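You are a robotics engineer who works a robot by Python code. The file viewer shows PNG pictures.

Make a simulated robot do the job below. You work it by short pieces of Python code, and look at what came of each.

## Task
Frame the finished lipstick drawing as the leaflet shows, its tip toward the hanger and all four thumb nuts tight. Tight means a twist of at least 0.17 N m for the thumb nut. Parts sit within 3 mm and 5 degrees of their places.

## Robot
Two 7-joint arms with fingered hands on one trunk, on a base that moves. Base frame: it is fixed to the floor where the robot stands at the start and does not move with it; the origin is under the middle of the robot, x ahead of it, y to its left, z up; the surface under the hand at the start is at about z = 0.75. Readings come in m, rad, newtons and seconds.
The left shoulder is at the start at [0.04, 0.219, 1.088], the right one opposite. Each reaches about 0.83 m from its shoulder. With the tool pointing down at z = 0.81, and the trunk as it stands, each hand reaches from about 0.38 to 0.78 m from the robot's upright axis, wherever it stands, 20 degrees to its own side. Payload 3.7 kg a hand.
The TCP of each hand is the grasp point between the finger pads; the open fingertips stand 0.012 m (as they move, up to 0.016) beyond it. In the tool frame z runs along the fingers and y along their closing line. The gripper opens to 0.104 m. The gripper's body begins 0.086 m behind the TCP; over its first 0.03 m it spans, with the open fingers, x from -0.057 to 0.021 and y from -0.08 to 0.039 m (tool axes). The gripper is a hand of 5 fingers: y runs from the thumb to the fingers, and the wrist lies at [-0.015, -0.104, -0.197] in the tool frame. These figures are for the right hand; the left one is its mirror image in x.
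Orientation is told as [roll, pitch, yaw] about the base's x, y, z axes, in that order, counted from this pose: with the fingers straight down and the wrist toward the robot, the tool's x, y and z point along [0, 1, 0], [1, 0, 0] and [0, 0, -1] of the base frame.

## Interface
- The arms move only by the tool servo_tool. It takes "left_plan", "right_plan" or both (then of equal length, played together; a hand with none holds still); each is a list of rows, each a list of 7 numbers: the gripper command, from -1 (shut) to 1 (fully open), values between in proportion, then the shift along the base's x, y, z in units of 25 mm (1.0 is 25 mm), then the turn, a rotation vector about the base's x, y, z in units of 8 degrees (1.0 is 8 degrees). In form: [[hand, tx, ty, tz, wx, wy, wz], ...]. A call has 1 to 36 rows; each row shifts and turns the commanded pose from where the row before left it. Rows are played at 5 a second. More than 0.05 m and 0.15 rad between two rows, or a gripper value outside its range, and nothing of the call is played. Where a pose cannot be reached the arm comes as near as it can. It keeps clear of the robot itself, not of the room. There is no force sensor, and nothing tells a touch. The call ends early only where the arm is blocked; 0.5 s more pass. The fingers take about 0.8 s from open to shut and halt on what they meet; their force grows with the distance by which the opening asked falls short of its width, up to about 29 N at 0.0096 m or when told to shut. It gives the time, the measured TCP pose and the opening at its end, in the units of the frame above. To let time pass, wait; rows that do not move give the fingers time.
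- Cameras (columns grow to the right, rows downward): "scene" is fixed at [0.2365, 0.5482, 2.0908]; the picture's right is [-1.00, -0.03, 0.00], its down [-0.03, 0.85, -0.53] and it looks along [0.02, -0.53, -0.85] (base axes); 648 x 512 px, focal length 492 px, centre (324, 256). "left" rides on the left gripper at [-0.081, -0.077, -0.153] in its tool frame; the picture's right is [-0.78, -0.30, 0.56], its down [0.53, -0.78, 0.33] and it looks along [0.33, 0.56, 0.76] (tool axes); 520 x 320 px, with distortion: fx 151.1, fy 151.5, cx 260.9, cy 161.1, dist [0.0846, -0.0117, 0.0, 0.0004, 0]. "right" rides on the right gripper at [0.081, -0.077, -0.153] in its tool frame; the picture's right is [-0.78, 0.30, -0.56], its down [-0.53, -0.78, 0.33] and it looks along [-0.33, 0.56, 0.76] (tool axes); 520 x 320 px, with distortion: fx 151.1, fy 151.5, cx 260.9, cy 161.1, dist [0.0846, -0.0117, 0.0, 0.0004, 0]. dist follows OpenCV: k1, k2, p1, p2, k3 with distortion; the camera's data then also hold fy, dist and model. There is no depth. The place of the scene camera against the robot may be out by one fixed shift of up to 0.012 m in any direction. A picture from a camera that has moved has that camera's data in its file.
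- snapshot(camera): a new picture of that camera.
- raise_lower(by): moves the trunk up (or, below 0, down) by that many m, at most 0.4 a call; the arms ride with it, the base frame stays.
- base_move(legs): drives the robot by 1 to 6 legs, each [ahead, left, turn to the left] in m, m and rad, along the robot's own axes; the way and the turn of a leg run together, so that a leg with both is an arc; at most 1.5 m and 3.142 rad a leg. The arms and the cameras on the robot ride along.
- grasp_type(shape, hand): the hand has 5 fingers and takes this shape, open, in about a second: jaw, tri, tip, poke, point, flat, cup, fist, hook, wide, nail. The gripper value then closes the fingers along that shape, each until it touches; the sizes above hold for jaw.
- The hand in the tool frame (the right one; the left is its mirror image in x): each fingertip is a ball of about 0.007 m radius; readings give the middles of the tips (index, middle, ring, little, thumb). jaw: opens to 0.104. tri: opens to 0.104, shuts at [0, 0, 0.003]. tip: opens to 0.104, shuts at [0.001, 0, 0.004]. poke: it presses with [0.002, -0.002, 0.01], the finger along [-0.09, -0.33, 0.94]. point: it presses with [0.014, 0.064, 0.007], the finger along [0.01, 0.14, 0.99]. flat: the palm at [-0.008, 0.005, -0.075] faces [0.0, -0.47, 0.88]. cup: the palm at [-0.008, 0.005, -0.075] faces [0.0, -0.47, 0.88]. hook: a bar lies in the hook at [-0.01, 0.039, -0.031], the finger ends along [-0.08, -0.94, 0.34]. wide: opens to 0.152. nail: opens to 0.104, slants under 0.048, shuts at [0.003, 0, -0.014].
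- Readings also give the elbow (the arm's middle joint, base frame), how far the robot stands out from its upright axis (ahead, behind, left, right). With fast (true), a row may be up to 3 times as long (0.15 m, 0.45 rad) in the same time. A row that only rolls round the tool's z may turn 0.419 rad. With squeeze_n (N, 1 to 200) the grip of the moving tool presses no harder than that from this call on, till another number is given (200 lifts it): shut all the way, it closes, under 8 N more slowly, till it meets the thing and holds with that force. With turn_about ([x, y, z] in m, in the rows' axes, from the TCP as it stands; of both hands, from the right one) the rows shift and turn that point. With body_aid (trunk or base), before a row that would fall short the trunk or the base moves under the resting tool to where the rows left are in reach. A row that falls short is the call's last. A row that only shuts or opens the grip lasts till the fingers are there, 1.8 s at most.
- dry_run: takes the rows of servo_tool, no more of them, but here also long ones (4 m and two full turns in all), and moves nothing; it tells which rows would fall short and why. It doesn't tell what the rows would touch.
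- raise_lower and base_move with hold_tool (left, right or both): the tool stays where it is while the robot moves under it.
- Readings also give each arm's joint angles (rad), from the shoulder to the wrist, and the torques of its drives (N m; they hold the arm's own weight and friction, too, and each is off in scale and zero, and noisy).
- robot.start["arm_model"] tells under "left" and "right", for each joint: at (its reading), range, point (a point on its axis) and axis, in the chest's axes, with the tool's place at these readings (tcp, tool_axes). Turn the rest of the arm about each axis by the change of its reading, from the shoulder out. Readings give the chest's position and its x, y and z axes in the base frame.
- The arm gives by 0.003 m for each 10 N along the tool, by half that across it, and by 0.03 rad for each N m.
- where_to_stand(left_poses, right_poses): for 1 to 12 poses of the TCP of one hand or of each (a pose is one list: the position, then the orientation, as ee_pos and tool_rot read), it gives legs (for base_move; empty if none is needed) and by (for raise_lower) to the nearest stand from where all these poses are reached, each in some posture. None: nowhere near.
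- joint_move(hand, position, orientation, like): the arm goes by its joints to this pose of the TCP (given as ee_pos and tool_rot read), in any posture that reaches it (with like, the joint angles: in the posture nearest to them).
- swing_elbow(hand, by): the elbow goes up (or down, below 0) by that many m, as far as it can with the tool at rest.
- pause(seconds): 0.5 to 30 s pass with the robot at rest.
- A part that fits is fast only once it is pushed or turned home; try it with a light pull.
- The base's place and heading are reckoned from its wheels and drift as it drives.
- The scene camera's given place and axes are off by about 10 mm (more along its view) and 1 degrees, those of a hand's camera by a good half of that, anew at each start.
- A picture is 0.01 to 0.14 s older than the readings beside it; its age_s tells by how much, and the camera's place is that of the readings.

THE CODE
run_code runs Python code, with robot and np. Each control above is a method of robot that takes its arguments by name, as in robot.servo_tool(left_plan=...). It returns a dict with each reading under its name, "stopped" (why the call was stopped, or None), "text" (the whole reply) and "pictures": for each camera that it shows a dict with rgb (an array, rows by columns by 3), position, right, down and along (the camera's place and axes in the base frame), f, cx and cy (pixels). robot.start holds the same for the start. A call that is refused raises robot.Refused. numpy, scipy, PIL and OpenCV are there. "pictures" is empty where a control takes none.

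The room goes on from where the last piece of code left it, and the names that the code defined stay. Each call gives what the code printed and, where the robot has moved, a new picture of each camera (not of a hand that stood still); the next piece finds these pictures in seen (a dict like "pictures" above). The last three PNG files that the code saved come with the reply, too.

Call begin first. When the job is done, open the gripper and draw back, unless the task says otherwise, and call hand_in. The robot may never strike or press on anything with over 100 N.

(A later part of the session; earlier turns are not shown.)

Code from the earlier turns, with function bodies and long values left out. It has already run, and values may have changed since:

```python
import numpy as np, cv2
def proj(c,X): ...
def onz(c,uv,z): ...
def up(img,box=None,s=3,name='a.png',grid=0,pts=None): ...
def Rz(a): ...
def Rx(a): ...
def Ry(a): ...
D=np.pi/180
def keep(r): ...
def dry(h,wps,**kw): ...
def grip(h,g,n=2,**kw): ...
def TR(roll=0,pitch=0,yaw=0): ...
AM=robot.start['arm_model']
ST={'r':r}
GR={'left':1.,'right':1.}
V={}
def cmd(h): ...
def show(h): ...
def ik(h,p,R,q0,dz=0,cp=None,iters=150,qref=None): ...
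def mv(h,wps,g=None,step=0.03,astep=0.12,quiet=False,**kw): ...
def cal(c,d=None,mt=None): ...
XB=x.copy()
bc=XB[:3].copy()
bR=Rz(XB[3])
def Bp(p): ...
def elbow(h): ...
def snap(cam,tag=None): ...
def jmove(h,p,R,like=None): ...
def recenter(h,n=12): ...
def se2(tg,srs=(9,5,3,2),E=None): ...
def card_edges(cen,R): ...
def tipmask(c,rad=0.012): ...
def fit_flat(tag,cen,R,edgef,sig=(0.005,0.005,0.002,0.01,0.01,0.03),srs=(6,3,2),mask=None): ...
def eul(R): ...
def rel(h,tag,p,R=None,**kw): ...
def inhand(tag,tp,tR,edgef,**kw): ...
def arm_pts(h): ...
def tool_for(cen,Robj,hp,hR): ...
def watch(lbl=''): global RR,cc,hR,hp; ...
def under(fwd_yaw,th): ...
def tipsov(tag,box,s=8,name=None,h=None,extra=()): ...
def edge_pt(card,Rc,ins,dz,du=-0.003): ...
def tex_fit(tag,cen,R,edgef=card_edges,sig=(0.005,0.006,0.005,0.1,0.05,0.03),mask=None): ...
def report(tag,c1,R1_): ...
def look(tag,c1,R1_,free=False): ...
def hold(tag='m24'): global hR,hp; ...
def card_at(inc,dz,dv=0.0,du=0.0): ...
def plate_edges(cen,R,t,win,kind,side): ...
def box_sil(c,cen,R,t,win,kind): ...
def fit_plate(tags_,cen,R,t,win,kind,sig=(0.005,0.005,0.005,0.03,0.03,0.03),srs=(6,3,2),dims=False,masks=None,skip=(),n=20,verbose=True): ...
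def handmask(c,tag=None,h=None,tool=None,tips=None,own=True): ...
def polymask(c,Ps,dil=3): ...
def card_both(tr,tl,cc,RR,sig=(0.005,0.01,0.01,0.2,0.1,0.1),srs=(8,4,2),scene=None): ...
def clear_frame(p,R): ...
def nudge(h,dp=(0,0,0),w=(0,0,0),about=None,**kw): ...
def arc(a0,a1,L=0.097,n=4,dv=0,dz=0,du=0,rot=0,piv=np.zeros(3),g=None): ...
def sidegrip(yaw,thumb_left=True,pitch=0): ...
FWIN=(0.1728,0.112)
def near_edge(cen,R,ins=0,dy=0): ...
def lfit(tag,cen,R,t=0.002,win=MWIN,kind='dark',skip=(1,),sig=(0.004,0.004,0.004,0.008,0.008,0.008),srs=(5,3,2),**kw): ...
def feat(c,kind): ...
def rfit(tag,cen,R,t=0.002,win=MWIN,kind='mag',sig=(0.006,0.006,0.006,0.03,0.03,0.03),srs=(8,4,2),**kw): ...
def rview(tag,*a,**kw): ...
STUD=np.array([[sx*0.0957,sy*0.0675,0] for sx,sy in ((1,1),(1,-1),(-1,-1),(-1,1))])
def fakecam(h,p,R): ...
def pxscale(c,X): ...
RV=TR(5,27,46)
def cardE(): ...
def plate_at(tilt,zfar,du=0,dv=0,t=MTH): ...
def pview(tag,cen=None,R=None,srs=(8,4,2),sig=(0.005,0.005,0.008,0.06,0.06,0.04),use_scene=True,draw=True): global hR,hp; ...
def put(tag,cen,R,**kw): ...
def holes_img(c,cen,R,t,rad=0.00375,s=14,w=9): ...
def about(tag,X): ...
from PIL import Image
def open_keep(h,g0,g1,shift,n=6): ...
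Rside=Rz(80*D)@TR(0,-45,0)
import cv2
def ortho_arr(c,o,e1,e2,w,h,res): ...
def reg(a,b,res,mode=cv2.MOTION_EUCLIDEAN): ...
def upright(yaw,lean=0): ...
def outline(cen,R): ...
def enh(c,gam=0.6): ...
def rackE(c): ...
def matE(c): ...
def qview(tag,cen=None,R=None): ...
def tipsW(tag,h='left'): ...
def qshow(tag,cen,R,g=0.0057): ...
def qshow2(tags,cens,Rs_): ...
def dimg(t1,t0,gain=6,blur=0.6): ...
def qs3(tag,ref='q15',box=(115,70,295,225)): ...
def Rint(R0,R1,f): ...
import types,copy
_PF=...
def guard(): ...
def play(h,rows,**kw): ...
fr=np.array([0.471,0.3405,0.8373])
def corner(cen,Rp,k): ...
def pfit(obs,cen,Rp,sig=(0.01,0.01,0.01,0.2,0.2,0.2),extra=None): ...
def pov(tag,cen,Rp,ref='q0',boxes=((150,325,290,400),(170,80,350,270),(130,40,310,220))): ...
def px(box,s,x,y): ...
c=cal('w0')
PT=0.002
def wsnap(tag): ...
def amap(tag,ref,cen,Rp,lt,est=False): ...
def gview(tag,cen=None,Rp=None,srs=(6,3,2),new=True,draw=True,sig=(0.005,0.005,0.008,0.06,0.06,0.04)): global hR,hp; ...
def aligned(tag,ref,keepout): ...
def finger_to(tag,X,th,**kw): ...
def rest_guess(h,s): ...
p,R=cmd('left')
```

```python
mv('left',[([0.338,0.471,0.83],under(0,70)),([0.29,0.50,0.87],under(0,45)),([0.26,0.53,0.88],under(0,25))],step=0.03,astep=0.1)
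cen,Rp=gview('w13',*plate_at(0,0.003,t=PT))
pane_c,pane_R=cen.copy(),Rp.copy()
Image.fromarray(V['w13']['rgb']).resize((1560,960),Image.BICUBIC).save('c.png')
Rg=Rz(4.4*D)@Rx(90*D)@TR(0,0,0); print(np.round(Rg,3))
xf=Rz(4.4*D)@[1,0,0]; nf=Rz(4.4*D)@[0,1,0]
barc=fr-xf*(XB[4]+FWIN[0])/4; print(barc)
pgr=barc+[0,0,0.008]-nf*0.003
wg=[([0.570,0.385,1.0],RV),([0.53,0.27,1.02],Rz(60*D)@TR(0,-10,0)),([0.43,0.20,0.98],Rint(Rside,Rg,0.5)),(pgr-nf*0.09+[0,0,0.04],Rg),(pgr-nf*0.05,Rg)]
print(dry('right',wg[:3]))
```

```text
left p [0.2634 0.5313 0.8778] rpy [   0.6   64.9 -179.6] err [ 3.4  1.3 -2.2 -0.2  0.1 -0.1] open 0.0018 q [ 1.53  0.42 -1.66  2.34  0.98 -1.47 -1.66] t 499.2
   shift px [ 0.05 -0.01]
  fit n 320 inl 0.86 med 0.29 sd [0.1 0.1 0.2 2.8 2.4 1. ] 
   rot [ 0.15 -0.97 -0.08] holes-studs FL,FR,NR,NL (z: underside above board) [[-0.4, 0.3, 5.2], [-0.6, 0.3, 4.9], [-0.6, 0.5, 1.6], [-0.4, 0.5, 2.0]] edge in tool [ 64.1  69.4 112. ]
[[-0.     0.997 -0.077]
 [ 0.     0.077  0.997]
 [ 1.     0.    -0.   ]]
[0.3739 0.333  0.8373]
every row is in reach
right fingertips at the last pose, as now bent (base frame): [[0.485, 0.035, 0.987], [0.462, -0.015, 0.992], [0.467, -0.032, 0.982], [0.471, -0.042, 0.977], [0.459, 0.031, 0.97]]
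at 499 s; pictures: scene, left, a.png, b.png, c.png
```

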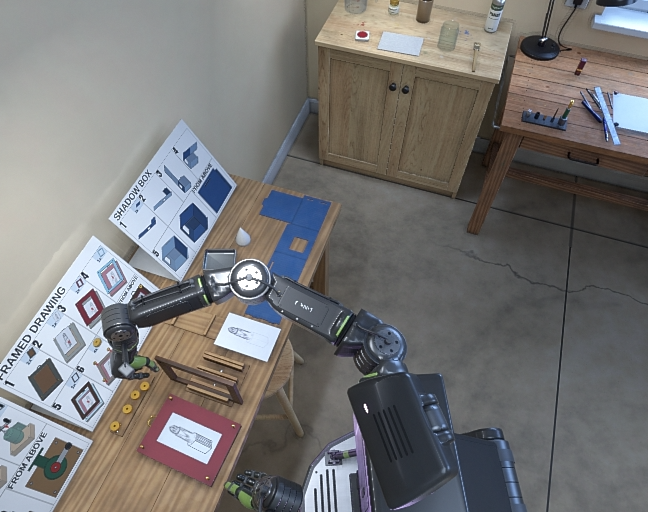

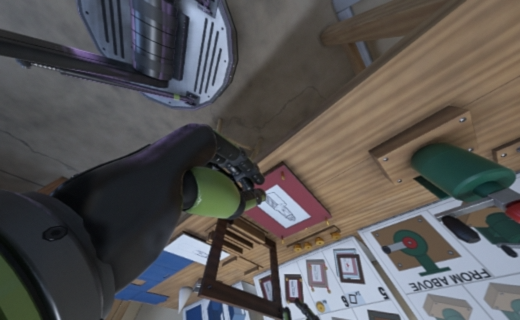

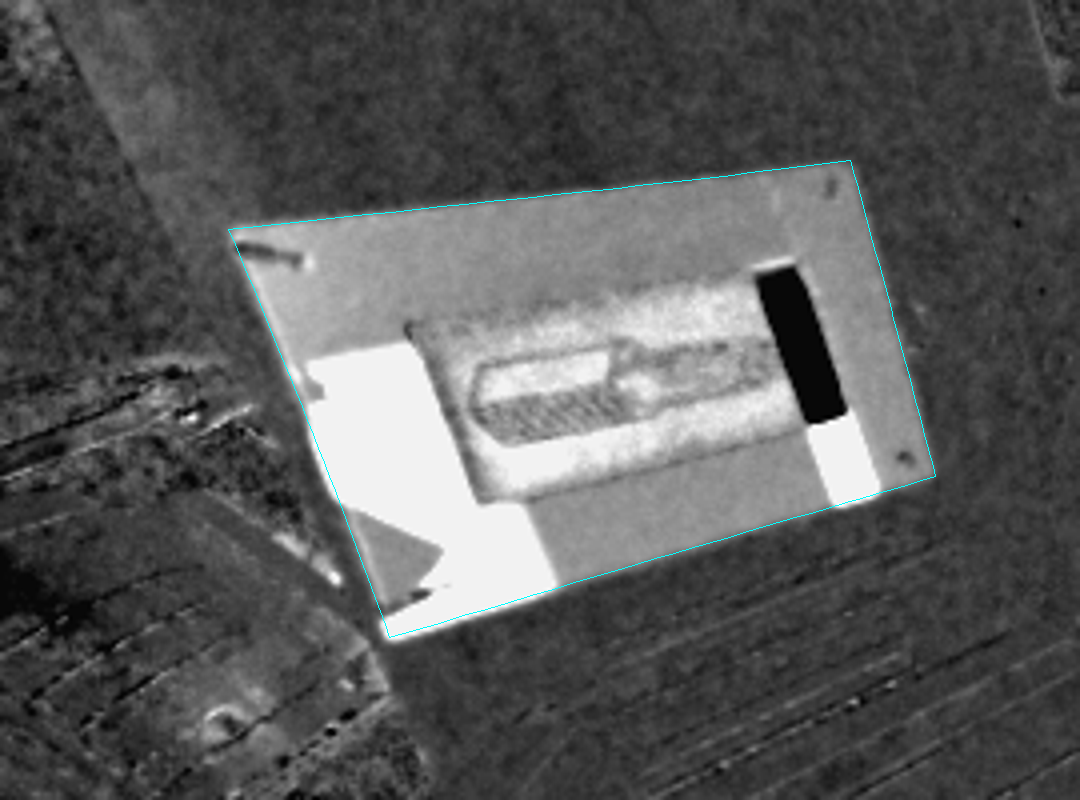

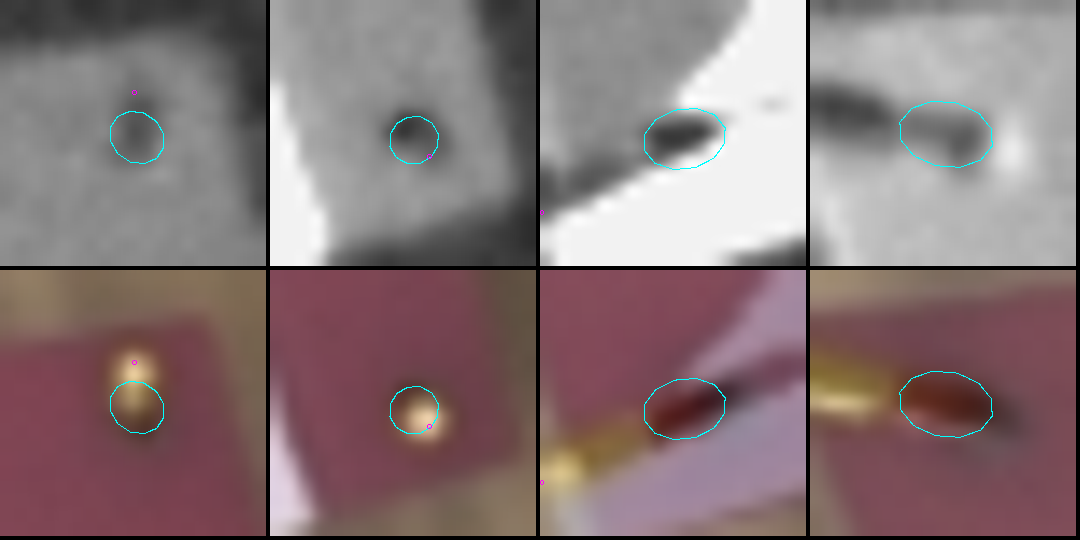

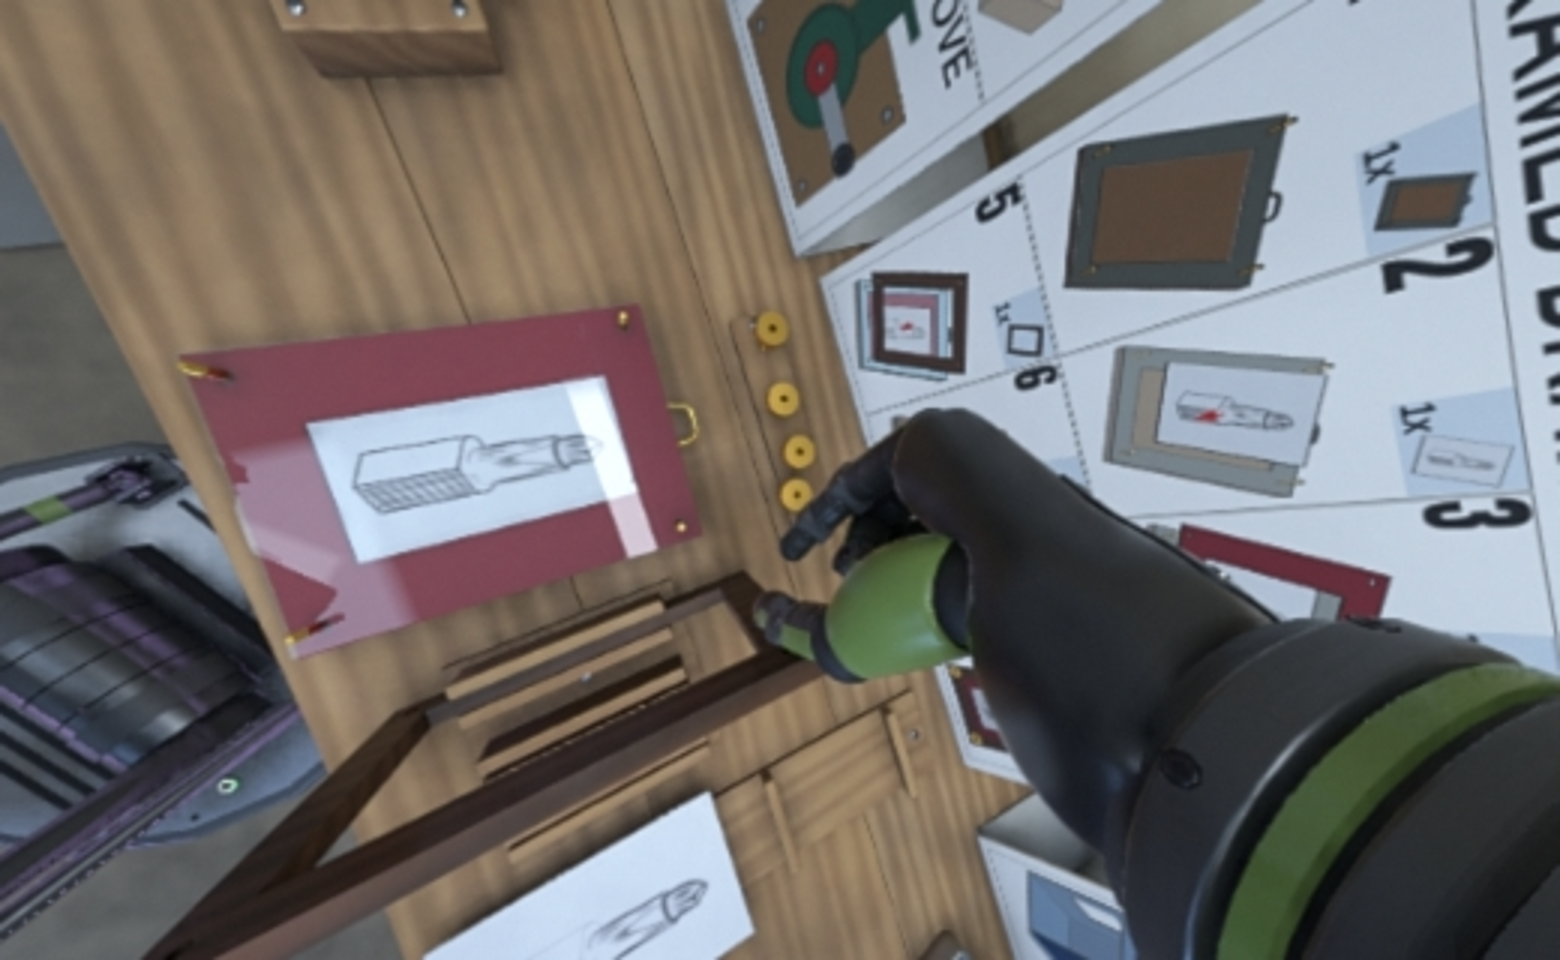

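```python
mv('right',wg[:3],step=0.03,astep=0.12)
keep(robot.grasp_type(shape='tri',hand='right')); GR['right']=1.0
grip('right',-0.33,2,squeeze_n=200); print(ST['r']['right_fingertips'])
print(dry('right',wg[3:]+[(pgr,Rg)]), Bp(pgr))
print(dry('right',wg[3:]+[(pgr,Rg),(pgr+[0,0,0.06],Rg),([0.36,0.40,0.93],Rint(Rg,TR(0,0,0),0.6)),([0.345,0.467,0.87],TR(0,0,0)),([0.345,0.467,0.785],TR(0,0,0))]))
```

```text
right p [0.4313 0.1993 0.9795] rpy [ 59.2 -35.2  26.7] err [ 1.3 -0.7 -0.5  0.  -0.  -0.3] open 0.0132 q [ 2.25  2.01 -2.28  1.87  2.88 -0.8  -0.81] t 504.1
right p [0.4312 0.1995 0.9795] rpy [ 59.2 -35.2  26.7] err [ 1.2 -0.5 -0.5  0.  -0.  -0.3] open 0.0322 q [ 2.25  2.01 -2.28  1.87  2.88 -0.8  -0.81] t 507.1
[[0.0081, 0.0238, 0.0042], [-0.0094, 0.0232, 0.0041], [-0.0241, -0.0071, -0.0557], [-0.0372, -0.0071, -0.0624], [-0.0002, -0.0255, 0.0037]]
right hand would fall short: row 7, 8, 9, 10, 11 (row 7: joint 2, 3 at its end (1 is at the shoulder); short by 0.01 m and 0.052 rad; another posture of the arm reaches the last pose; with body_aid the robot looks for a place from which the rows are in reach)
right fingertips at the last pose, as now bent (base frame): [[0.491, 0.168, 0.854], [0.491, 0.168, 0.837], [0.444, 0.12, 0.821], [0.441, 0.114, 0.809], [0.444, 0.182, 0.846]] [0.4683 0.1708 0.8453]
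right hand would fall short: row 7, 8, 9, 10, 11, 20, 22, 23 (row 7: joint 2, 3 at its end (1 is at the shoulder); short by 0.01 m and 0.052 rad; another posture of the arm reaches the last pose; with body_aid the robot looks for a place from which the rows are in reach)
right fingertips at the last pose, as now bent (base frame): [[0.516, 0.308, 0.782], [0.51, 0.292, 0.782], [0.475, 0.289, 0.842], [0.47, 0.278, 0.848], [0.468, 0.319, 0.783]]
at 507 s; pictures: scene, right
```

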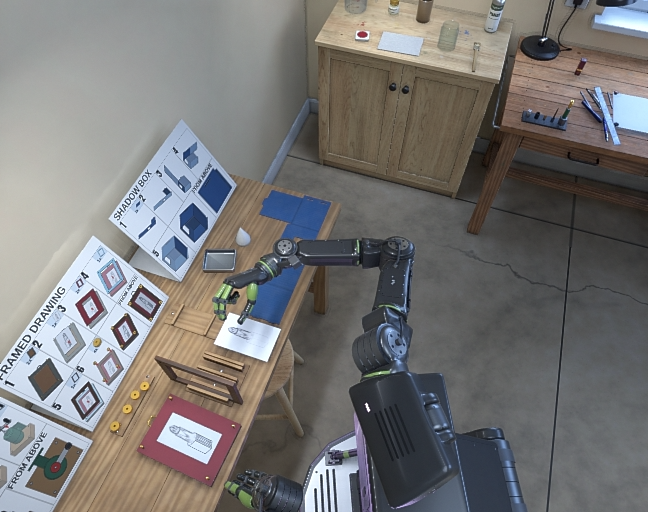

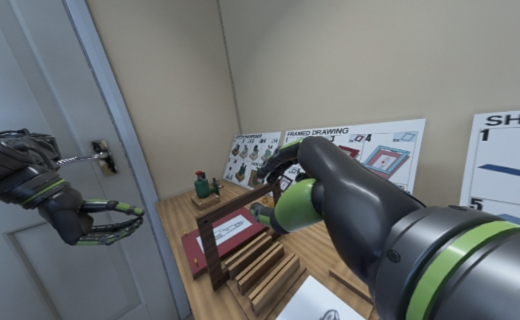

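```python
print(AM['right'].keys() if isinstance(AM['right'],dict) else type(AM['right']))
am=robot.start['arm_model']['right']
rng_=np.array([j['range'] for j in (am['joints'] if 'joints' in am else am)]) if not isinstance(am,dict) or 'joints' in am else None
print(am if rng_ is None else rng_)
out=ik('right',pgr,Rg,np.array(ST['r']['right_joint angles'])); print(out)
```

```text
dict_keys(['at', 'range', 'point', 'axis', 'slides', 'tcp', 'tool_axes'])
{'at': [1.80903, 0.45431, -1.34966, 1.64043, -1.9326, 1.627, -2.00591], 'range': [[-1.15192, 2.96706], [-0.40143, 2.56563], [-2.56563, 2.56563], [0.03491, 2.51327], [-2.86234, 2.86234], [-2.00713, 2.00713], [-3.00197, 3.00197]], 'point': [[0.038, -0.1518, 0.0005], [0.038, -0.2204, 0.0004], [0.121, -0.2621, 0.0207], [0.3221, -0.3421, 0.0744], [0.3683, -0.2648, 0.1072], [0.4285, -0.0847, 0.167], [0.4617, -0.0846, 0.1231]], 'axis': [[0.0, -1.0, -0.0011], [0.2378, 0.0011, -0.9713], [0.8728, -0.439, 0.2132], [-0.3255, -0.1982, 0.9245], [0.302, 0.9048, 0.3003], [-0.7227, 0.4227, -0.5468], [0.6038, 0.001, -0.7972]], 'slides': [False, False, False, False, False, False, False], 'tcp': [0.5334, -0.0694, -0.03], 'tool_axes': [[0.0004, 1.0, 0.0016], [1.0, -0.0004, 0.0024], [0.0024, 0.0016, -1.0]]}
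(array([ 2.5785,  2.5456, -2.5456,  2.1621,  2.0253, -0.4329,  0.12  ]), np.float64(0.14480602863762151), np.float64(0.3660468357040103), array([ 0.032 , -0.0452,  0.8606]))
at 507 s; pictures: none, as the robot has not moved
```

```python
rg=np.array(am['range']); rs_=np.random.RandomState(1)
def sols(h,p,R,n=60,rg=rg):
    out=[]
    for i in range(n):
        q0=rg[:,0]+(rg[:,1]-rg[:,0])*rs_.uniform(0.1,0.9,7)
        q,ep,er,el=ik(h,p,R,q0)
        if ep<0.001 and er<0.01 and not any(np.abs(q-o[0]).max()<0.25 for o in out): out.append((q,el))
    return sorted(out,key=lambda o:o[0][0])
def interp(wps,n=5):
    o=[]
    for (p0_,Ra_),(p1_,Rb_) in zip(wps[:-1],wps[1:]):
        for f in np.linspace(0,1,n+1)[1:]: o.append((np.array(p0_)*(1-f)+np.array(p1_)*f,Rint(Ra_,Rb_,f)))
    return o
carry=[(pgr-nf*0.05,Rg),(pgr,Rg),(pgr+[0,0,0.06],Rg),([0.36,0.40,0.93],Rint(Rg,TR(0,0,0),0.6)),([0.345,0.467,0.87],TR(0,0,0)),([0.345,0.467,0.785],TR(0,0,0))]
for q,el in sols('right',*carry[0]):
    qq=q.copy(); worst=0; mm=9
    for p_,R_ in interp(carry):
        qq,ep,er,el2=ik('right',p_,R_,qq); worst=max(worst,ep+er*0.1); mm=min(mm,(qq-rg[:,0]).min(),(rg[:,1]-qq).min())
    print(np.round(q,2),np.round(el,2),'->',np.round(qq,2),np.round(el2,2),round(worst,4),round(mm,2))
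```

```text
[-0.74  1.32 -0.1   2.01  1.    0.64  1.51] [ 0.16 -0.11  1.01] -> [-1.13  2.55  1.71  2.49  2.84  1.99 -2.08] [0.35 0.14 1.21] 0.7149 0.02
[-0.49  1.48 -0.46  2.01  1.19  0.79  1.39] [ 0.2  -0.1   1.04] -> [-1.13  2.55  1.71  2.49  2.84  1.99 -2.08] [0.35 0.14 1.21] 0.7149 0.02
[-0.36  0.15  0.61  2.01  1.77 -1.02  0.24] [-0.    0.08  0.79] -> [ 1.44  0.47 -1.81  2.07  0.78 -1.72  2.12] [0.37 0.2  1.04] 0.0255 0.02
[-0.31  0.09  0.66  2.01 -1.43  1.1  -2.88] [0.   0.11 0.78] -> [ 1.68  0.38 -2.07  2.07 -2.23  1.53 -0.85] [0.37 0.22 1.11] 0.0263 0.02
[ 0.09  1.52 -1.08  2.01  1.24  0.85  1.36] [ 0.21 -0.1   1.05] -> [-1.13  2.55  1.71  2.49  2.84  1.99 -2.08] [0.35 0.14 1.21] 0.7149 0.02
[ 0.13  1.52 -1.12  2.01 -1.9  -0.85 -1.78] [ 0.21 -0.1   1.05] -> [-1.13  2.55  0.66  2.17  1.02 -1.23 -2.98] [0.36 0.14 1.19] 0.2414 0.02
[ 0.25 -0.32  1.25  2.01  1.28 -1.85  0.2 ] [0.09 0.29 0.79] -> [ 1.44  0.47 -1.81  2.07  0.78 -1.72  2.12] [0.37 0.2  1.04] 0.0255 0.02
[2.88 1.64 2.43 2.01 1.22 0.82 1.37] [ 0.2  -0.1   1.05] -> [ 2.13 -0.38  2.55  2.49  2.84  0.44  1.94] [0.24 0.39 1.23] 0.4279 0.02
[ 2.88  1.64  2.42  2.01 -1.92 -0.82 -1.77] [ 0.2  -0.1   1.05] -> [ 2.38 -0.38  2.55  2.49  0.47 -0.55 -2.1 ] [0.2  0.37 1.29] 0.4937 0.02
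at 507 s; pictures: none, as the robot has not moved
```

```python
pfree=np.array([0.40,0.12,1.08]); Rfree=Rint(Rside,Rg,0.7)
for q,el in sols('right',pfree,Rfree,n=50): print(np.round(q,2),np.round(el,2))
print(dry('right',[(pfree,Rfree)]))
```

```text
[-1.04  0.98  1.33  1.87 -0.38  0.97  2.98] [ 0.06 -0.13  1.  ]
[-0.09  0.74  1.13  1.87  2.06 -1.45  0.39] [ 0.15 -0.03  0.86]
[ 0.03  0.7   1.13  1.87 -1.15  1.54 -2.7 ] [ 0.17 -0.01  0.86]
[ 0.33  2.28 -1.17  1.87 -2.2  -1.3  -1.28] [ 0.12 -0.07  1.27]
[ 0.62  2.21 -1.24  1.87  0.75  1.14  2.  ] [ 0.09 -0.1   1.23]
[ 2.45  2.22 -1.93  1.87  2.49 -1.08  0.07] [ 0.08 -0.11  0.95]
[ 2.61  2.26 -1.96  1.87 -0.77  1.16 -2.97] [ 0.09 -0.09  0.92]
[ 2.75  0.62  1.99  1.87 -1.77 -1.87 -1.53] [0.24 0.04 1.31]
every row is in reach
right fingertips at the last pose, as now bent (base frame): [[0.434, -0.03, 1.096], [0.44, -0.035, 1.081], [0.404, -0.093, 1.07], [0.405, -0.103, 1.06], [0.392, -0.028, 1.07]]
at 507 s; pictures: scene
```

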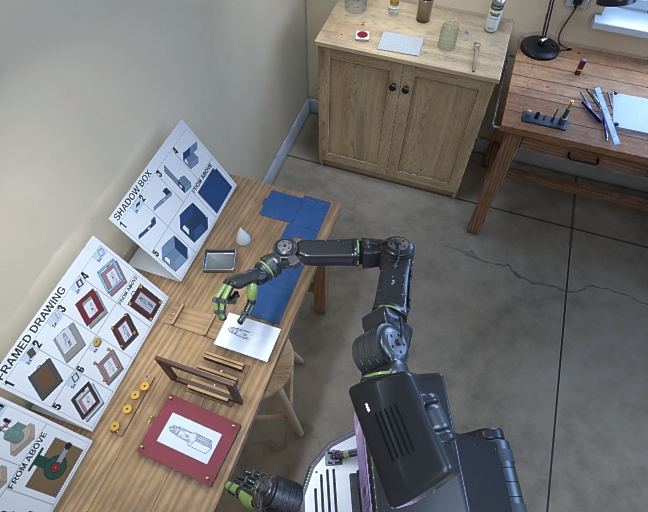

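```python
mv('right',[(pfree,Rfree)],step=0.03)
jmove('right',pfree,Rfree,like=[-0.2,0.78,1.15,1.87,2.15,-1.38,0.33]); show('right'); print(elbow('right'))
print(dry('right',wg[3:]+[(pgr,Rg)]), Bp(pgr))
```

```text
right p [0.3977 0.1177 1.0815] rpy [ 74.1 -22.5  14.6] err [-2.3 -2.3  1.5 -0.   0.  -0.3] open 0.0326 q [ 2.28  2.2  -1.87  1.88  2.61 -1.02 -0.03] t 508.6
right p [0.3996 0.1192 1.0802] rpy [ 74.4 -22.5  14.9] err [-0.4 -0.8  0.2  0.2  0.   0.1] open 0.0326 q [ 2.43  2.22 -1.92  1.87  2.51 -1.08  0.06] t 514.9
right p [0.3996 0.1192 1.0802] rpy [ 74.4 -22.5  14.9] err [-0.4 -0.8  0.2  0.2  0.   0.1] open 0.0326 q [ 2.43  2.22 -1.92  1.87  2.51 -1.08  0.06] t 514.9
[ 0.0807 -0.106   0.9525]
right hand would fall short: row 8, 9, 10, 11, 12 (row 8: joint 2, 3 at its end (1 is at the shoulder); short by 0.011 m and 0.017 rad; another posture of the arm reaches the last pose; with body_aid the robot looks for a place from which the rows are in reach)
right fingertips at the last pose, as now bent (base frame): [[0.493, 0.167, 0.854], [0.493, 0.167, 0.837], [0.445, 0.119, 0.821], [0.442, 0.114, 0.809], [0.446, 0.181, 0.846]] [0.4683 0.1708 0.8453]
at 515 s; pictures: scene, right
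```

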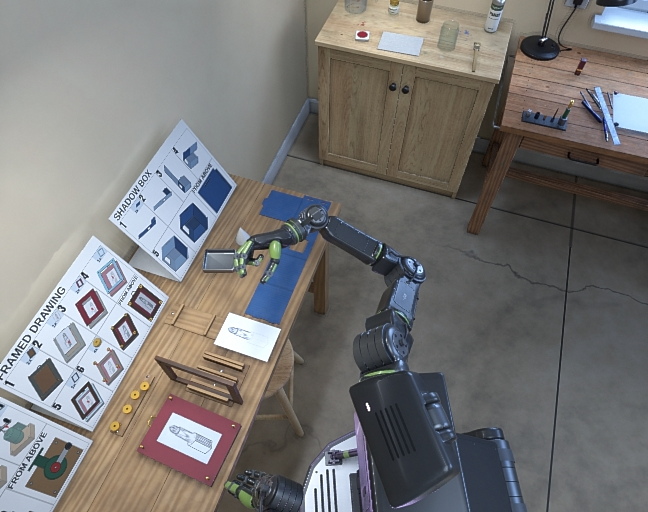

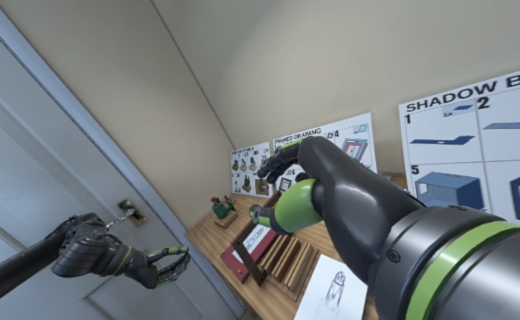

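```python
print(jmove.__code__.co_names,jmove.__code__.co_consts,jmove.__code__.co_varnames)
print(ST['r']['text'][:1800])
pf2=np.array([0.385,0.22,1.02])
for q,el in sols('right',pf2,Rg,n=80): print(np.round(q,2),np.round(el,2))
```

```text
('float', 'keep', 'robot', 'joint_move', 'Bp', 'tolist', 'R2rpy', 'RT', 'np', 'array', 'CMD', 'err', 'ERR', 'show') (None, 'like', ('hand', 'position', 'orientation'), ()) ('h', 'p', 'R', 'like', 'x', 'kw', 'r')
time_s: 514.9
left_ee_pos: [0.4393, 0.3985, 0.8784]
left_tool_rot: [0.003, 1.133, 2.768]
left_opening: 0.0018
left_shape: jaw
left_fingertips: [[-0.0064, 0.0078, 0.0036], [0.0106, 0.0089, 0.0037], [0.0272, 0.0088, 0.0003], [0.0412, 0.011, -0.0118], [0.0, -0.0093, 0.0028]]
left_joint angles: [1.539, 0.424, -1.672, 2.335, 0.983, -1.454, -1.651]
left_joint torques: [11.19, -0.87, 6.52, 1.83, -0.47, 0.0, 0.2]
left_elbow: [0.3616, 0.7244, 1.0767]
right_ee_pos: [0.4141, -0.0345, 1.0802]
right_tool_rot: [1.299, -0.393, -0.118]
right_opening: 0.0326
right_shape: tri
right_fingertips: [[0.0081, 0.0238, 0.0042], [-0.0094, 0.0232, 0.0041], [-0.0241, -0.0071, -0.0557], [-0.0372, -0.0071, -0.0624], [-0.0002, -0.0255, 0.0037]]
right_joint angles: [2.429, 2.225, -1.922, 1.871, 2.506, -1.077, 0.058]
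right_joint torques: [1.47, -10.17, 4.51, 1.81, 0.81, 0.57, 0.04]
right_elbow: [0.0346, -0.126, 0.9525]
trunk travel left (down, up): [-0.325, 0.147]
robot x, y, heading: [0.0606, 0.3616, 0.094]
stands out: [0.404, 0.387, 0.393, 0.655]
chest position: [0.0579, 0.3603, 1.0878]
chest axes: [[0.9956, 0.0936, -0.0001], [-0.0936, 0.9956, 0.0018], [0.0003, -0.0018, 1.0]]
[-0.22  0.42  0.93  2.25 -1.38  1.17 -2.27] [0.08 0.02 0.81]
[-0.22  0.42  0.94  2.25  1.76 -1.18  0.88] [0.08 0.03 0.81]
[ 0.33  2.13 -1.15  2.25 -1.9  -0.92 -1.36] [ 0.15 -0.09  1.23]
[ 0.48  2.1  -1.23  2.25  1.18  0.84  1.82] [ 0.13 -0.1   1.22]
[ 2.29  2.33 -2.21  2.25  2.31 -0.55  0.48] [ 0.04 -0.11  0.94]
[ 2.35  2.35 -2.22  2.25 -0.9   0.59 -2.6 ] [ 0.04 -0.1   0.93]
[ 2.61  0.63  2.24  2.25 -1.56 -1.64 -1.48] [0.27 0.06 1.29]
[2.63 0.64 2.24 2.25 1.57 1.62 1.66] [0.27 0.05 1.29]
at 515 s; pictures: none, as the robot has not moved
```

```python
aml=robot.start['arm_model']['left']; rgl=np.array(aml['range'])
cl0=cal('w13l'); lt0=cl0['tool']; hm_l=handmask(cl0,'w13l')
camp=lt0[1].T@(cl0['position']-lt0[0]); camR=lt0[1].T@cl0['R']
def fakecam(p,R,base=cl0,cp=camp,cR_=camR):
    c=dict(base); c['position']=p+R@cp; c['R']=R@cR_; c['tool']=(p,R); return c
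print(camp, np.round(camR,2))
Pb=np.array([o[0]+f*(o[1]-o[0]) for o in outline(bc+[0,0,0.025],bR) for f in np.linspace(0,1,8,endpoint=False)])
HB=np.array([[0,0,0.005],[0,0.035,-0.03],[0.04,0.03,-0.04],[0,-0.035,-0.04],[0.02,0.01,-0.1],[0.02,-0.04,-0.12],[0.015,-0.07,-0.16],[0.015,-0.104,-0.197],[-0.081,-0.077,-0.16]]); HRr=np.array([.015,.015,.02,.015,.04,.04,.04,.05,.03])
def boxd(X,lo,hi): return np.linalg.norm(np.maximum(np.maximum(np.array(lo)-X,X-np.array(hi)),0),axis=-1)
ql=np.array(ST['r']['left_joint angles']); res=[]
rs_=np.random.RandomState(0)
for i in range(6000):
    p_=np.array([rs_.uniform(0.33,0.6),rs_.uniform(0.58,0.75),rs_.uniform(0.8,1.02)])
    R_=Rz(rs_.uniform(-70,30)*D)@Ry(rs_.uniform(0,70)*D)@Rx(rs_.uniform(-60,90)*D)@under(0,0)
    X=p_+HB@R_.T
    cl_=min((boxd(X,[0.40,0.675,0.7],[0.54,0.83,0.875])-HRr).min(),(boxd(X,[0.315,-1,0.6],[1,1,0.752])-HRr).min(),(boxd(X,[0.18,0.3,0.75],[0.33,0.585,1.1])-HRr).min(),(boxd(X,[0.33,0.3,0.75],[0.56,0.555,0.95])-HRr).min())
    if cl_<0.025 or np.linalg.norm(X[7]-[-0.14,0.572,1.088])>0.59: continue
    c=fakecam(p_,R_); q=(Pb-c['position'])@c['R']
    if (q[:,2]<0.05).any(): continue
    uv=proj(c,Pb); ins=(uv[:,0]>15)&(uv[:,0]<505)&(uv[:,1]>10)&(uv[:,1]<310)
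    vis=ins.copy(); vis[ins]=~hm_l[uv[ins,1].astype(int),uv[ins,0].astype(int)]
    area=cv2.contourArea(uv.astype(np.float32))
    res.append((vis.mean()**4/np.linalg.norm(c['position']-bc)*min(1,(c['position'][2]-0.78)/0.15),vis.mean(),area,cl_,p_,R_))
res.sort(key=lambda r:-r[0]); print(len(res)); cands=[]
for r_ in res[:40]:
    q,ep,er,el=ik('left',r_[4],r_[5],ql)
    if ep<0.001 and er<0.01:
        cands.append(r_); print(len(cands)-1,np.round(r_[:4],2),np.round(r_[4],3),np.round(fakecam(r_[4],r_[5])['position'],2),np.round(q,2),np.round(el,2))
    if len(cands)>9: break
```

```text
[-0.0823 -0.0767 -0.1459] [[-0.78  0.52  0.34]
 [-0.28 -0.79  0.55]
 [ 0.55  0.33  0.76]]
Traceback (most recent call last):
  File "code152", line 21, in <module>
    uv=proj(c,Pb); ins=(uv[:,0]>15)&(uv[:,0]<505)&(uv[:,1]>10)&(uv[:,1]<310)
TypeError: 'numpy.ndarray' object is not callable
at 515 s; pictures: none, as the robot has not moved
```

```python
print(type(proj), proj is _PF['proj']); guard(); print('guard ok')
print(type(c), list(c.keys()))
try: print(proj(c,Pb)[:2])
except Exception as e:
    import traceback; traceback.print_exc()
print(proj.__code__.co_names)
```

```text
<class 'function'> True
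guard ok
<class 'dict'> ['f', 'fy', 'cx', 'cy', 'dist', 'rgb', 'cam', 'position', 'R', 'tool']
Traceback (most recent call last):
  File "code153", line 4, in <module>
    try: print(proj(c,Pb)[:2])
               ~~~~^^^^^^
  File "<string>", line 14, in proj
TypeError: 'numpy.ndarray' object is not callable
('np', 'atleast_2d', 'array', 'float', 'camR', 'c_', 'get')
at 515 s; pictures: none, as the robot has not moved
```

```python
LCR=camR.copy()
def camR(c): return c['R'] if 'R' in c else np.array([c['right'],c['down'],c['along']]).T
def used_nonfunc():
    u_=set()
    for f_ in list(globals().values()):
        if isinstance(f_,types.FunctionType):
            st=[f_.__code__]
            while st:
                co=st.pop(); u_|=set(co.co_names); st+=[k for k in co.co_consts if isinstance(k,types.CodeType)]
    return sorted(k for k in u_ if k in globals() and not isinstance(globals()[k],(types.FunctionType,types.ModuleType)))
print(used_nonfunc())
_FN={k for k,v in globals().items() if isinstance(v,types.FunctionType)}
_g0=guard
def guard():
    _g0()
    for k in _FN: assert isinstance(globals()[k],types.FunctionType), 'function %s was overwritten'%k
print(proj(cal('w13'),bc+bR@(STUD[0]+[0,0,0.0254])), onz(cal('w13'),[208,106],0.7915))
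res=[]; rs_=np.random.RandomState(0)
for i in range(9000):
    p_=np.array([rs_.uniform(0.33,0.6),rs_.uniform(0.58,0.75),rs_.uniform(0.8,1.02)])
    R_=Rz(rs_.uniform(-70,30)*D)@Ry(rs_.uniform(0,70)*D)@Rx(rs_.uniform(-60,90)*D)@under(0,0)
    X=p_+HB@R_.T
    cl_=min((boxd(X,[0.40,0.675,0.7],[0.54,0.83,0.875])-HRr).min(),(boxd(X,[0.315,-1,0.6],[1,1,0.752])-HRr).min(),(boxd(X,[0.18,0.3,0.75],[0.33,0.585,1.1])-HRr).min(),(boxd(X,[0.33,0.3,0.75],[0.56,0.555,0.95])-HRr).min())
    if cl_<0.025 or np.linalg.norm(X[7]-[-0.14,0.572,1.088])>0.59: continue
    c=fakecam(p_,R_); q=(Pb-c['position'])@c['R']
    if (q[:,2]<0.05).any(): continue
    uv=proj(c,Pb); ins=(uv[:,0]>15)&(uv[:,0]<505)&(uv[:,1]>10)&(uv[:,1]<310)
    vis=ins.copy(); vis[ins]=~hm_l[uv[ins,1].astype(int),uv[ins,0].astype(int)]
    area=cv2.contourArea(uv.astype(np.float32))
    res.append((vis.mean()**4/np.linalg.norm(c['position']-bc)*min(1,(c['position'][2]-0.78)/0.15),vis.mean(),area,cl_,p_,R_))
res.sort(key=lambda r:-r[0]); print(len(res)); cands=[]
for r_ in res[:40]:
    q,ep,er,el=ik('left',r_[4],r_[5],ql)
    if ep<0.001 and er<0.01:
        cands.append(r_); print(len(cands)-1,np.round(r_[:4],2),np.round(r_[4],3),np.round(fakecam(r_[4],r_[5])['position'],2),np.round(q,2),np.round(el,2))
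    if len(cands)>9: break
```

```text
['AM', 'CARD', 'CMD', 'CN', 'D', 'DL', 'DORS', 'DR', 'DV', 'ERR', 'FIT', 'FWIN', 'GR', 'HM', 'MF', 'MT', 'MT0', 'MTH', 'MWIN', 'OFF', 'PC', 'PL', 'PT', 'R0', 'RAD', 'RR', 'RT', 'Rot', 'ST', 'STUD', 'TH', 'THR', 'TPL', 'V', 'XB', '_PF', '_PROT', 'bR', 'bc', 'cams', 'cc', 'dq', 'fr', 'frR', 'hR', 'hp', 'mat_R', 'mat_c', 'new', 'poly', 'robot', 'rs_', 'tags', 'x']
[[207.1047 104.2266]] [[0.5379 0.5331 0.7915]]
1681
0 [   2.52    1.   5869.76    0.03] [0.464 0.589 0.988] [0.34 0.69 1.08] [ 1.57  0.23 -1.24  1.19  1.67 -1.34 -1.87] [0.11 0.76 1.1 ]
1 [   2.49    1.   4400.92    0.04] [0.469 0.641 0.98 ] [0.36 0.79 0.99] [ 1.13  0.37 -0.71  1.29  1.64 -1.29 -2.7 ] [0.06 0.78 0.98]
2 [   2.47    1.   5836.81    0.04] [0.465 0.597 0.986] [0.34 0.66 1.11] [ 1.64  0.08 -1.25  0.85  1.75 -1.48 -1.57] [0.14 0.72 1.12]
3 [   2.45    1.   6318.35    0.03] [0.331 0.691 0.857] [0.25 0.72 1.02] [ 1.95  0.8  -2.5   1.84 -1.02 -0.1  -2.23] [-0.05  0.86  1.16]
4 [   2.38    0.97 6567.83    0.03] [0.354 0.626 0.855] [0.27 0.69 1.  ] [ 1.8   0.67 -2.34  2.06  0.05 -0.62 -2.54] [-0.    0.85  1.14]
5 [   2.37    1.   2522.68    0.05] [0.444 0.685 0.952] [0.34 0.84 0.94] [ 0.95  0.39 -0.49  1.29  1.66 -1.35 -2.86] [0.03 0.78 0.93]
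6 [   2.36    1.   2722.25    0.03] [0.479 0.693 0.94 ] [0.37 0.84 0.95] [ 1.05  0.37 -0.64  1.16  1.61 -1.27 -2.98] [0.05 0.78 0.96]
7 [   2.34    1.   4977.43    0.04] [0.445 0.693 0.964] [0.29 0.76 1.04] [ 1.46  0.53 -1.24  1.48  1.45 -1.15 -1.83] [0.04 0.82 1.06]
8 [   2.33    1.   4667.85    0.03] [0.48  0.644 0.999] [0.36 0.77 1.06] [ 1.41  0.42 -1.1   1.34  1.57 -1.19 -2.5 ] [0.07 0.8  1.05]
9 [   2.31    1.   4118.51    0.03] [0.342 0.681 0.888] [0.29 0.76 1.04] [ 1.13  0.96 -1.27  1.81 -1.65  0.67 -1.5 ] [-0.1   0.87  1.01]
at 515 s; pictures: none, as the robot has not moved
```

```python
pvl,Rvl=cands[0][4],cands[0][5]
Rd=TR(0,0,0)
tail=[(pgr-nf*0.06+[0,0,0.02],Rg),(pgr,Rg)]
var={'A':[([0.42,0.36,1.0],Rd),([0.40,0.42,1.02],Rint(Rd,Rg,0.6)),([0.385,0.36,1.02],Rg),([0.385,0.25,1.0],Rg)],
     'B':[([0.45,0.30,1.0],TR(0,-40,0)),([0.50,0.40,1.02],Rz(-50*D)@Rg),([0.42,0.40,1.02],Rg),([0.385,0.25,1.0],Rg)],
     'C':[([0.52,0.2,1.05],TR(0,-50,0)),([0.55,0.25,1.05],Rz(-70*D)@Rg),([0.48,0.30,1.02],Rz(-30*D)@Rg),([0.385,0.25,1.0],Rg)]}
for k,w_ in var.items():
    print(k,dry('right',w_+tail,step=0.08,astep=0.3)[:300].split('\n')[0])
```

```text
A right hand would fall short: row 12 (row 12: joint 3, 7 at its end (1 is at the shoulder); short by 0.009 m and 0.105 rad; another posture of the arm reaches the last pose; with body_aid the robot looks for a place from which the rows are in reach)
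B right hand would fall short: row 3, 4, 5, 6, 7, 8, 9, 10, 11 (row 3: joint 4 at its end (1 is at the shoulder); short by 0.005 m and 0.035 rad; another posture of the arm reaches the last pose; with body_aid the robot looks for a place from which the rows are in reach)
C every row is in reach
at 515 s; pictures: scene
```

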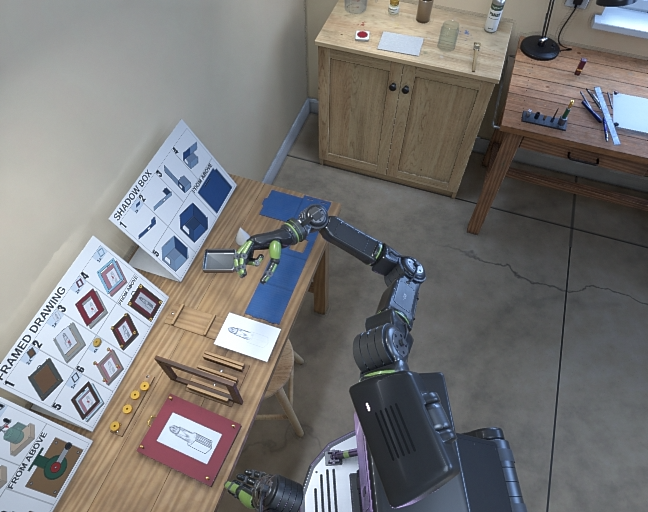

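```python
for w_ in var['C']:
    mv('right',[w_],step=0.035,astep=0.14); print(elbow('right'))
print(dry('right',tail))
print(dry('right',tail+[(pgr+[0,0,0.06],Rg),([0.36,0.40,0.93],Rint(Rg,Rd,0.6)),([0.345,0.467,0.87],Rd),([0.345,0.467,0.785],Rd)],step=0.05,astep=0.15))
```

```text
right p [0.5204 0.2006 1.0507] rpy [ -0.1 -49.8   0.1] err [ 0.4  0.6  0.7 -0.1  0.2  0. ] open 0.0326 q [ 2.03  1.57 -1.98  2.46  0.1  -1.36  1.52] t 518.1
[ 0.2203 -0.0947  1.0883]
right p [0.5511 0.249  1.0516] rpy [ 89.8   0.1 -65.6] err [ 1.1 -1.   1.6 -0.   0.2  0. ] open 0.0326 q [ 0.83  1.16 -0.93  2.3  -0.26 -1.72  3.  ] t 521.4
[ 0.2871 -0.023   1.0013]
right p [0.4804 0.299  1.0226] rpy [ 90.1   0.2 -25.4] err [ 0.4 -1.   2.6  0.1  0.1  0.2] open 0.0326 q [-0.39  1.24  0.19  2.41 -0.26 -0.72  3.  ] t 523.0
[ 0.1736 -0.0969  0.9909]
right p [0.3837 0.2512 1.    ] rpy [90.   0.   4.5] err [-1.3  1.2  0.   0.   0.   0.1] open 0.0329 q [-1.16  1.02  0.91  2.29 -0.06  0.29  2.83] t 524.3
[ 0.0611 -0.1328  1.0202]
every row is in reach
right fingertips at the last pose, as now bent (base frame): [[0.492, 0.167, 0.854], [0.492, 0.167, 0.837], [0.445, 0.119, 0.821], [0.442, 0.113, 0.809], [0.445, 0.18, 0.846]]
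right hand would fall short: row 12, 13, 14, 20, 21 (row 12: joint 4 at its end (1 is at the shoulder); short by 0.008 m and 0.105 rad; another posture of the arm reaches the last pose; with body_aid the robot looks for a place from which the rows are in reach)
right fingertips at the last pose, as now bent (base frame): [[0.518, 0.307, 0.781], [0.511, 0.291, 0.781], [0.476, 0.287, 0.841], [0.471, 0.277, 0.847], [0.469, 0.317, 0.782]]
at 524 s; pictures: scene, right
```

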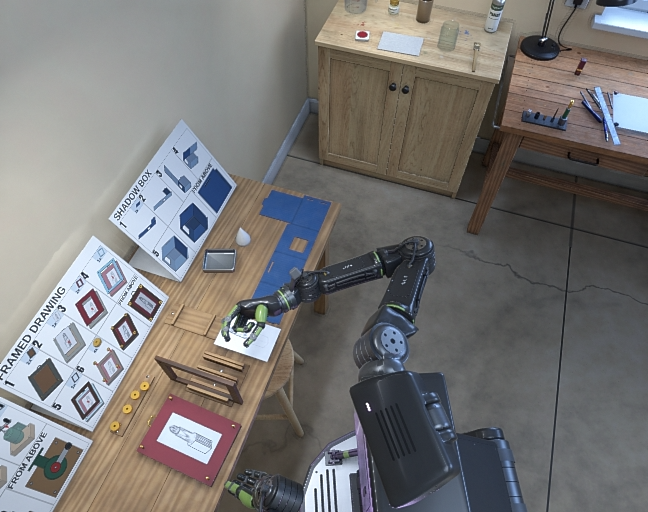

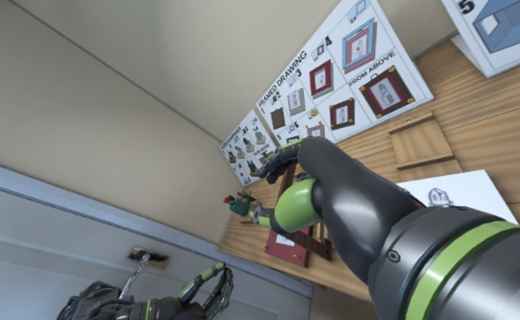

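```python
mv('right',tail[:1],step=0.025); print(elbow('right'))
fin=[([0.37,0.467,0.87],Rd),([0.345,0.467,0.83],Rd),([0.345,0.467,0.785],Rd)]
head=[(pgr,Rg),(pgr+[0,0,0.04],Rg)]
cv={'A':[([0.44,0.37,0.90],Rg),([0.44,0.44,0.90],Rint(Rg,Rd,0.5)),([0.43,0.467,0.88],Rd)],
    'B':[([0.42,0.42,0.90],Rg),([0.42,0.48,0.89],Rint(Rg,Rd,0.5)),([0.41,0.48,0.87],Rd)],
    'C':[([0.45,0.34,0.90],Rg),([0.46,0.38,0.92],Rint(Rg,Rd,0.5)),([0.46,0.42,0.88],Rd)]}
for k,w_ in cv.items():
    print(k,dry('right',head+w_+fin,step=0.05,astep=0.15)[:300].split('\n')[0])
snap('right','f0'); snap('scene','f0s')
up(V['f0']['rgb'],(130,60,400,300),5,'a.png'); up(V['f0s']['rgb'],(150,310,330,430),7,'b.png')
```

```text
right p [0.3812 0.2716 0.8646] rpy [90.   0.   4.5] err [ 2.5  1.4 -0.7  0.   0.   0.1] open 0.0329 q [-0.74  0.87  0.29  2.05 -0.18  0.4   2.56] t 526.7
[ 0.0575 -0.0948  0.9272]
A every row is in reach
B every row is in reach
C every row is in reach
at 527 s; pictures: scene, right, a.png, b.png
```

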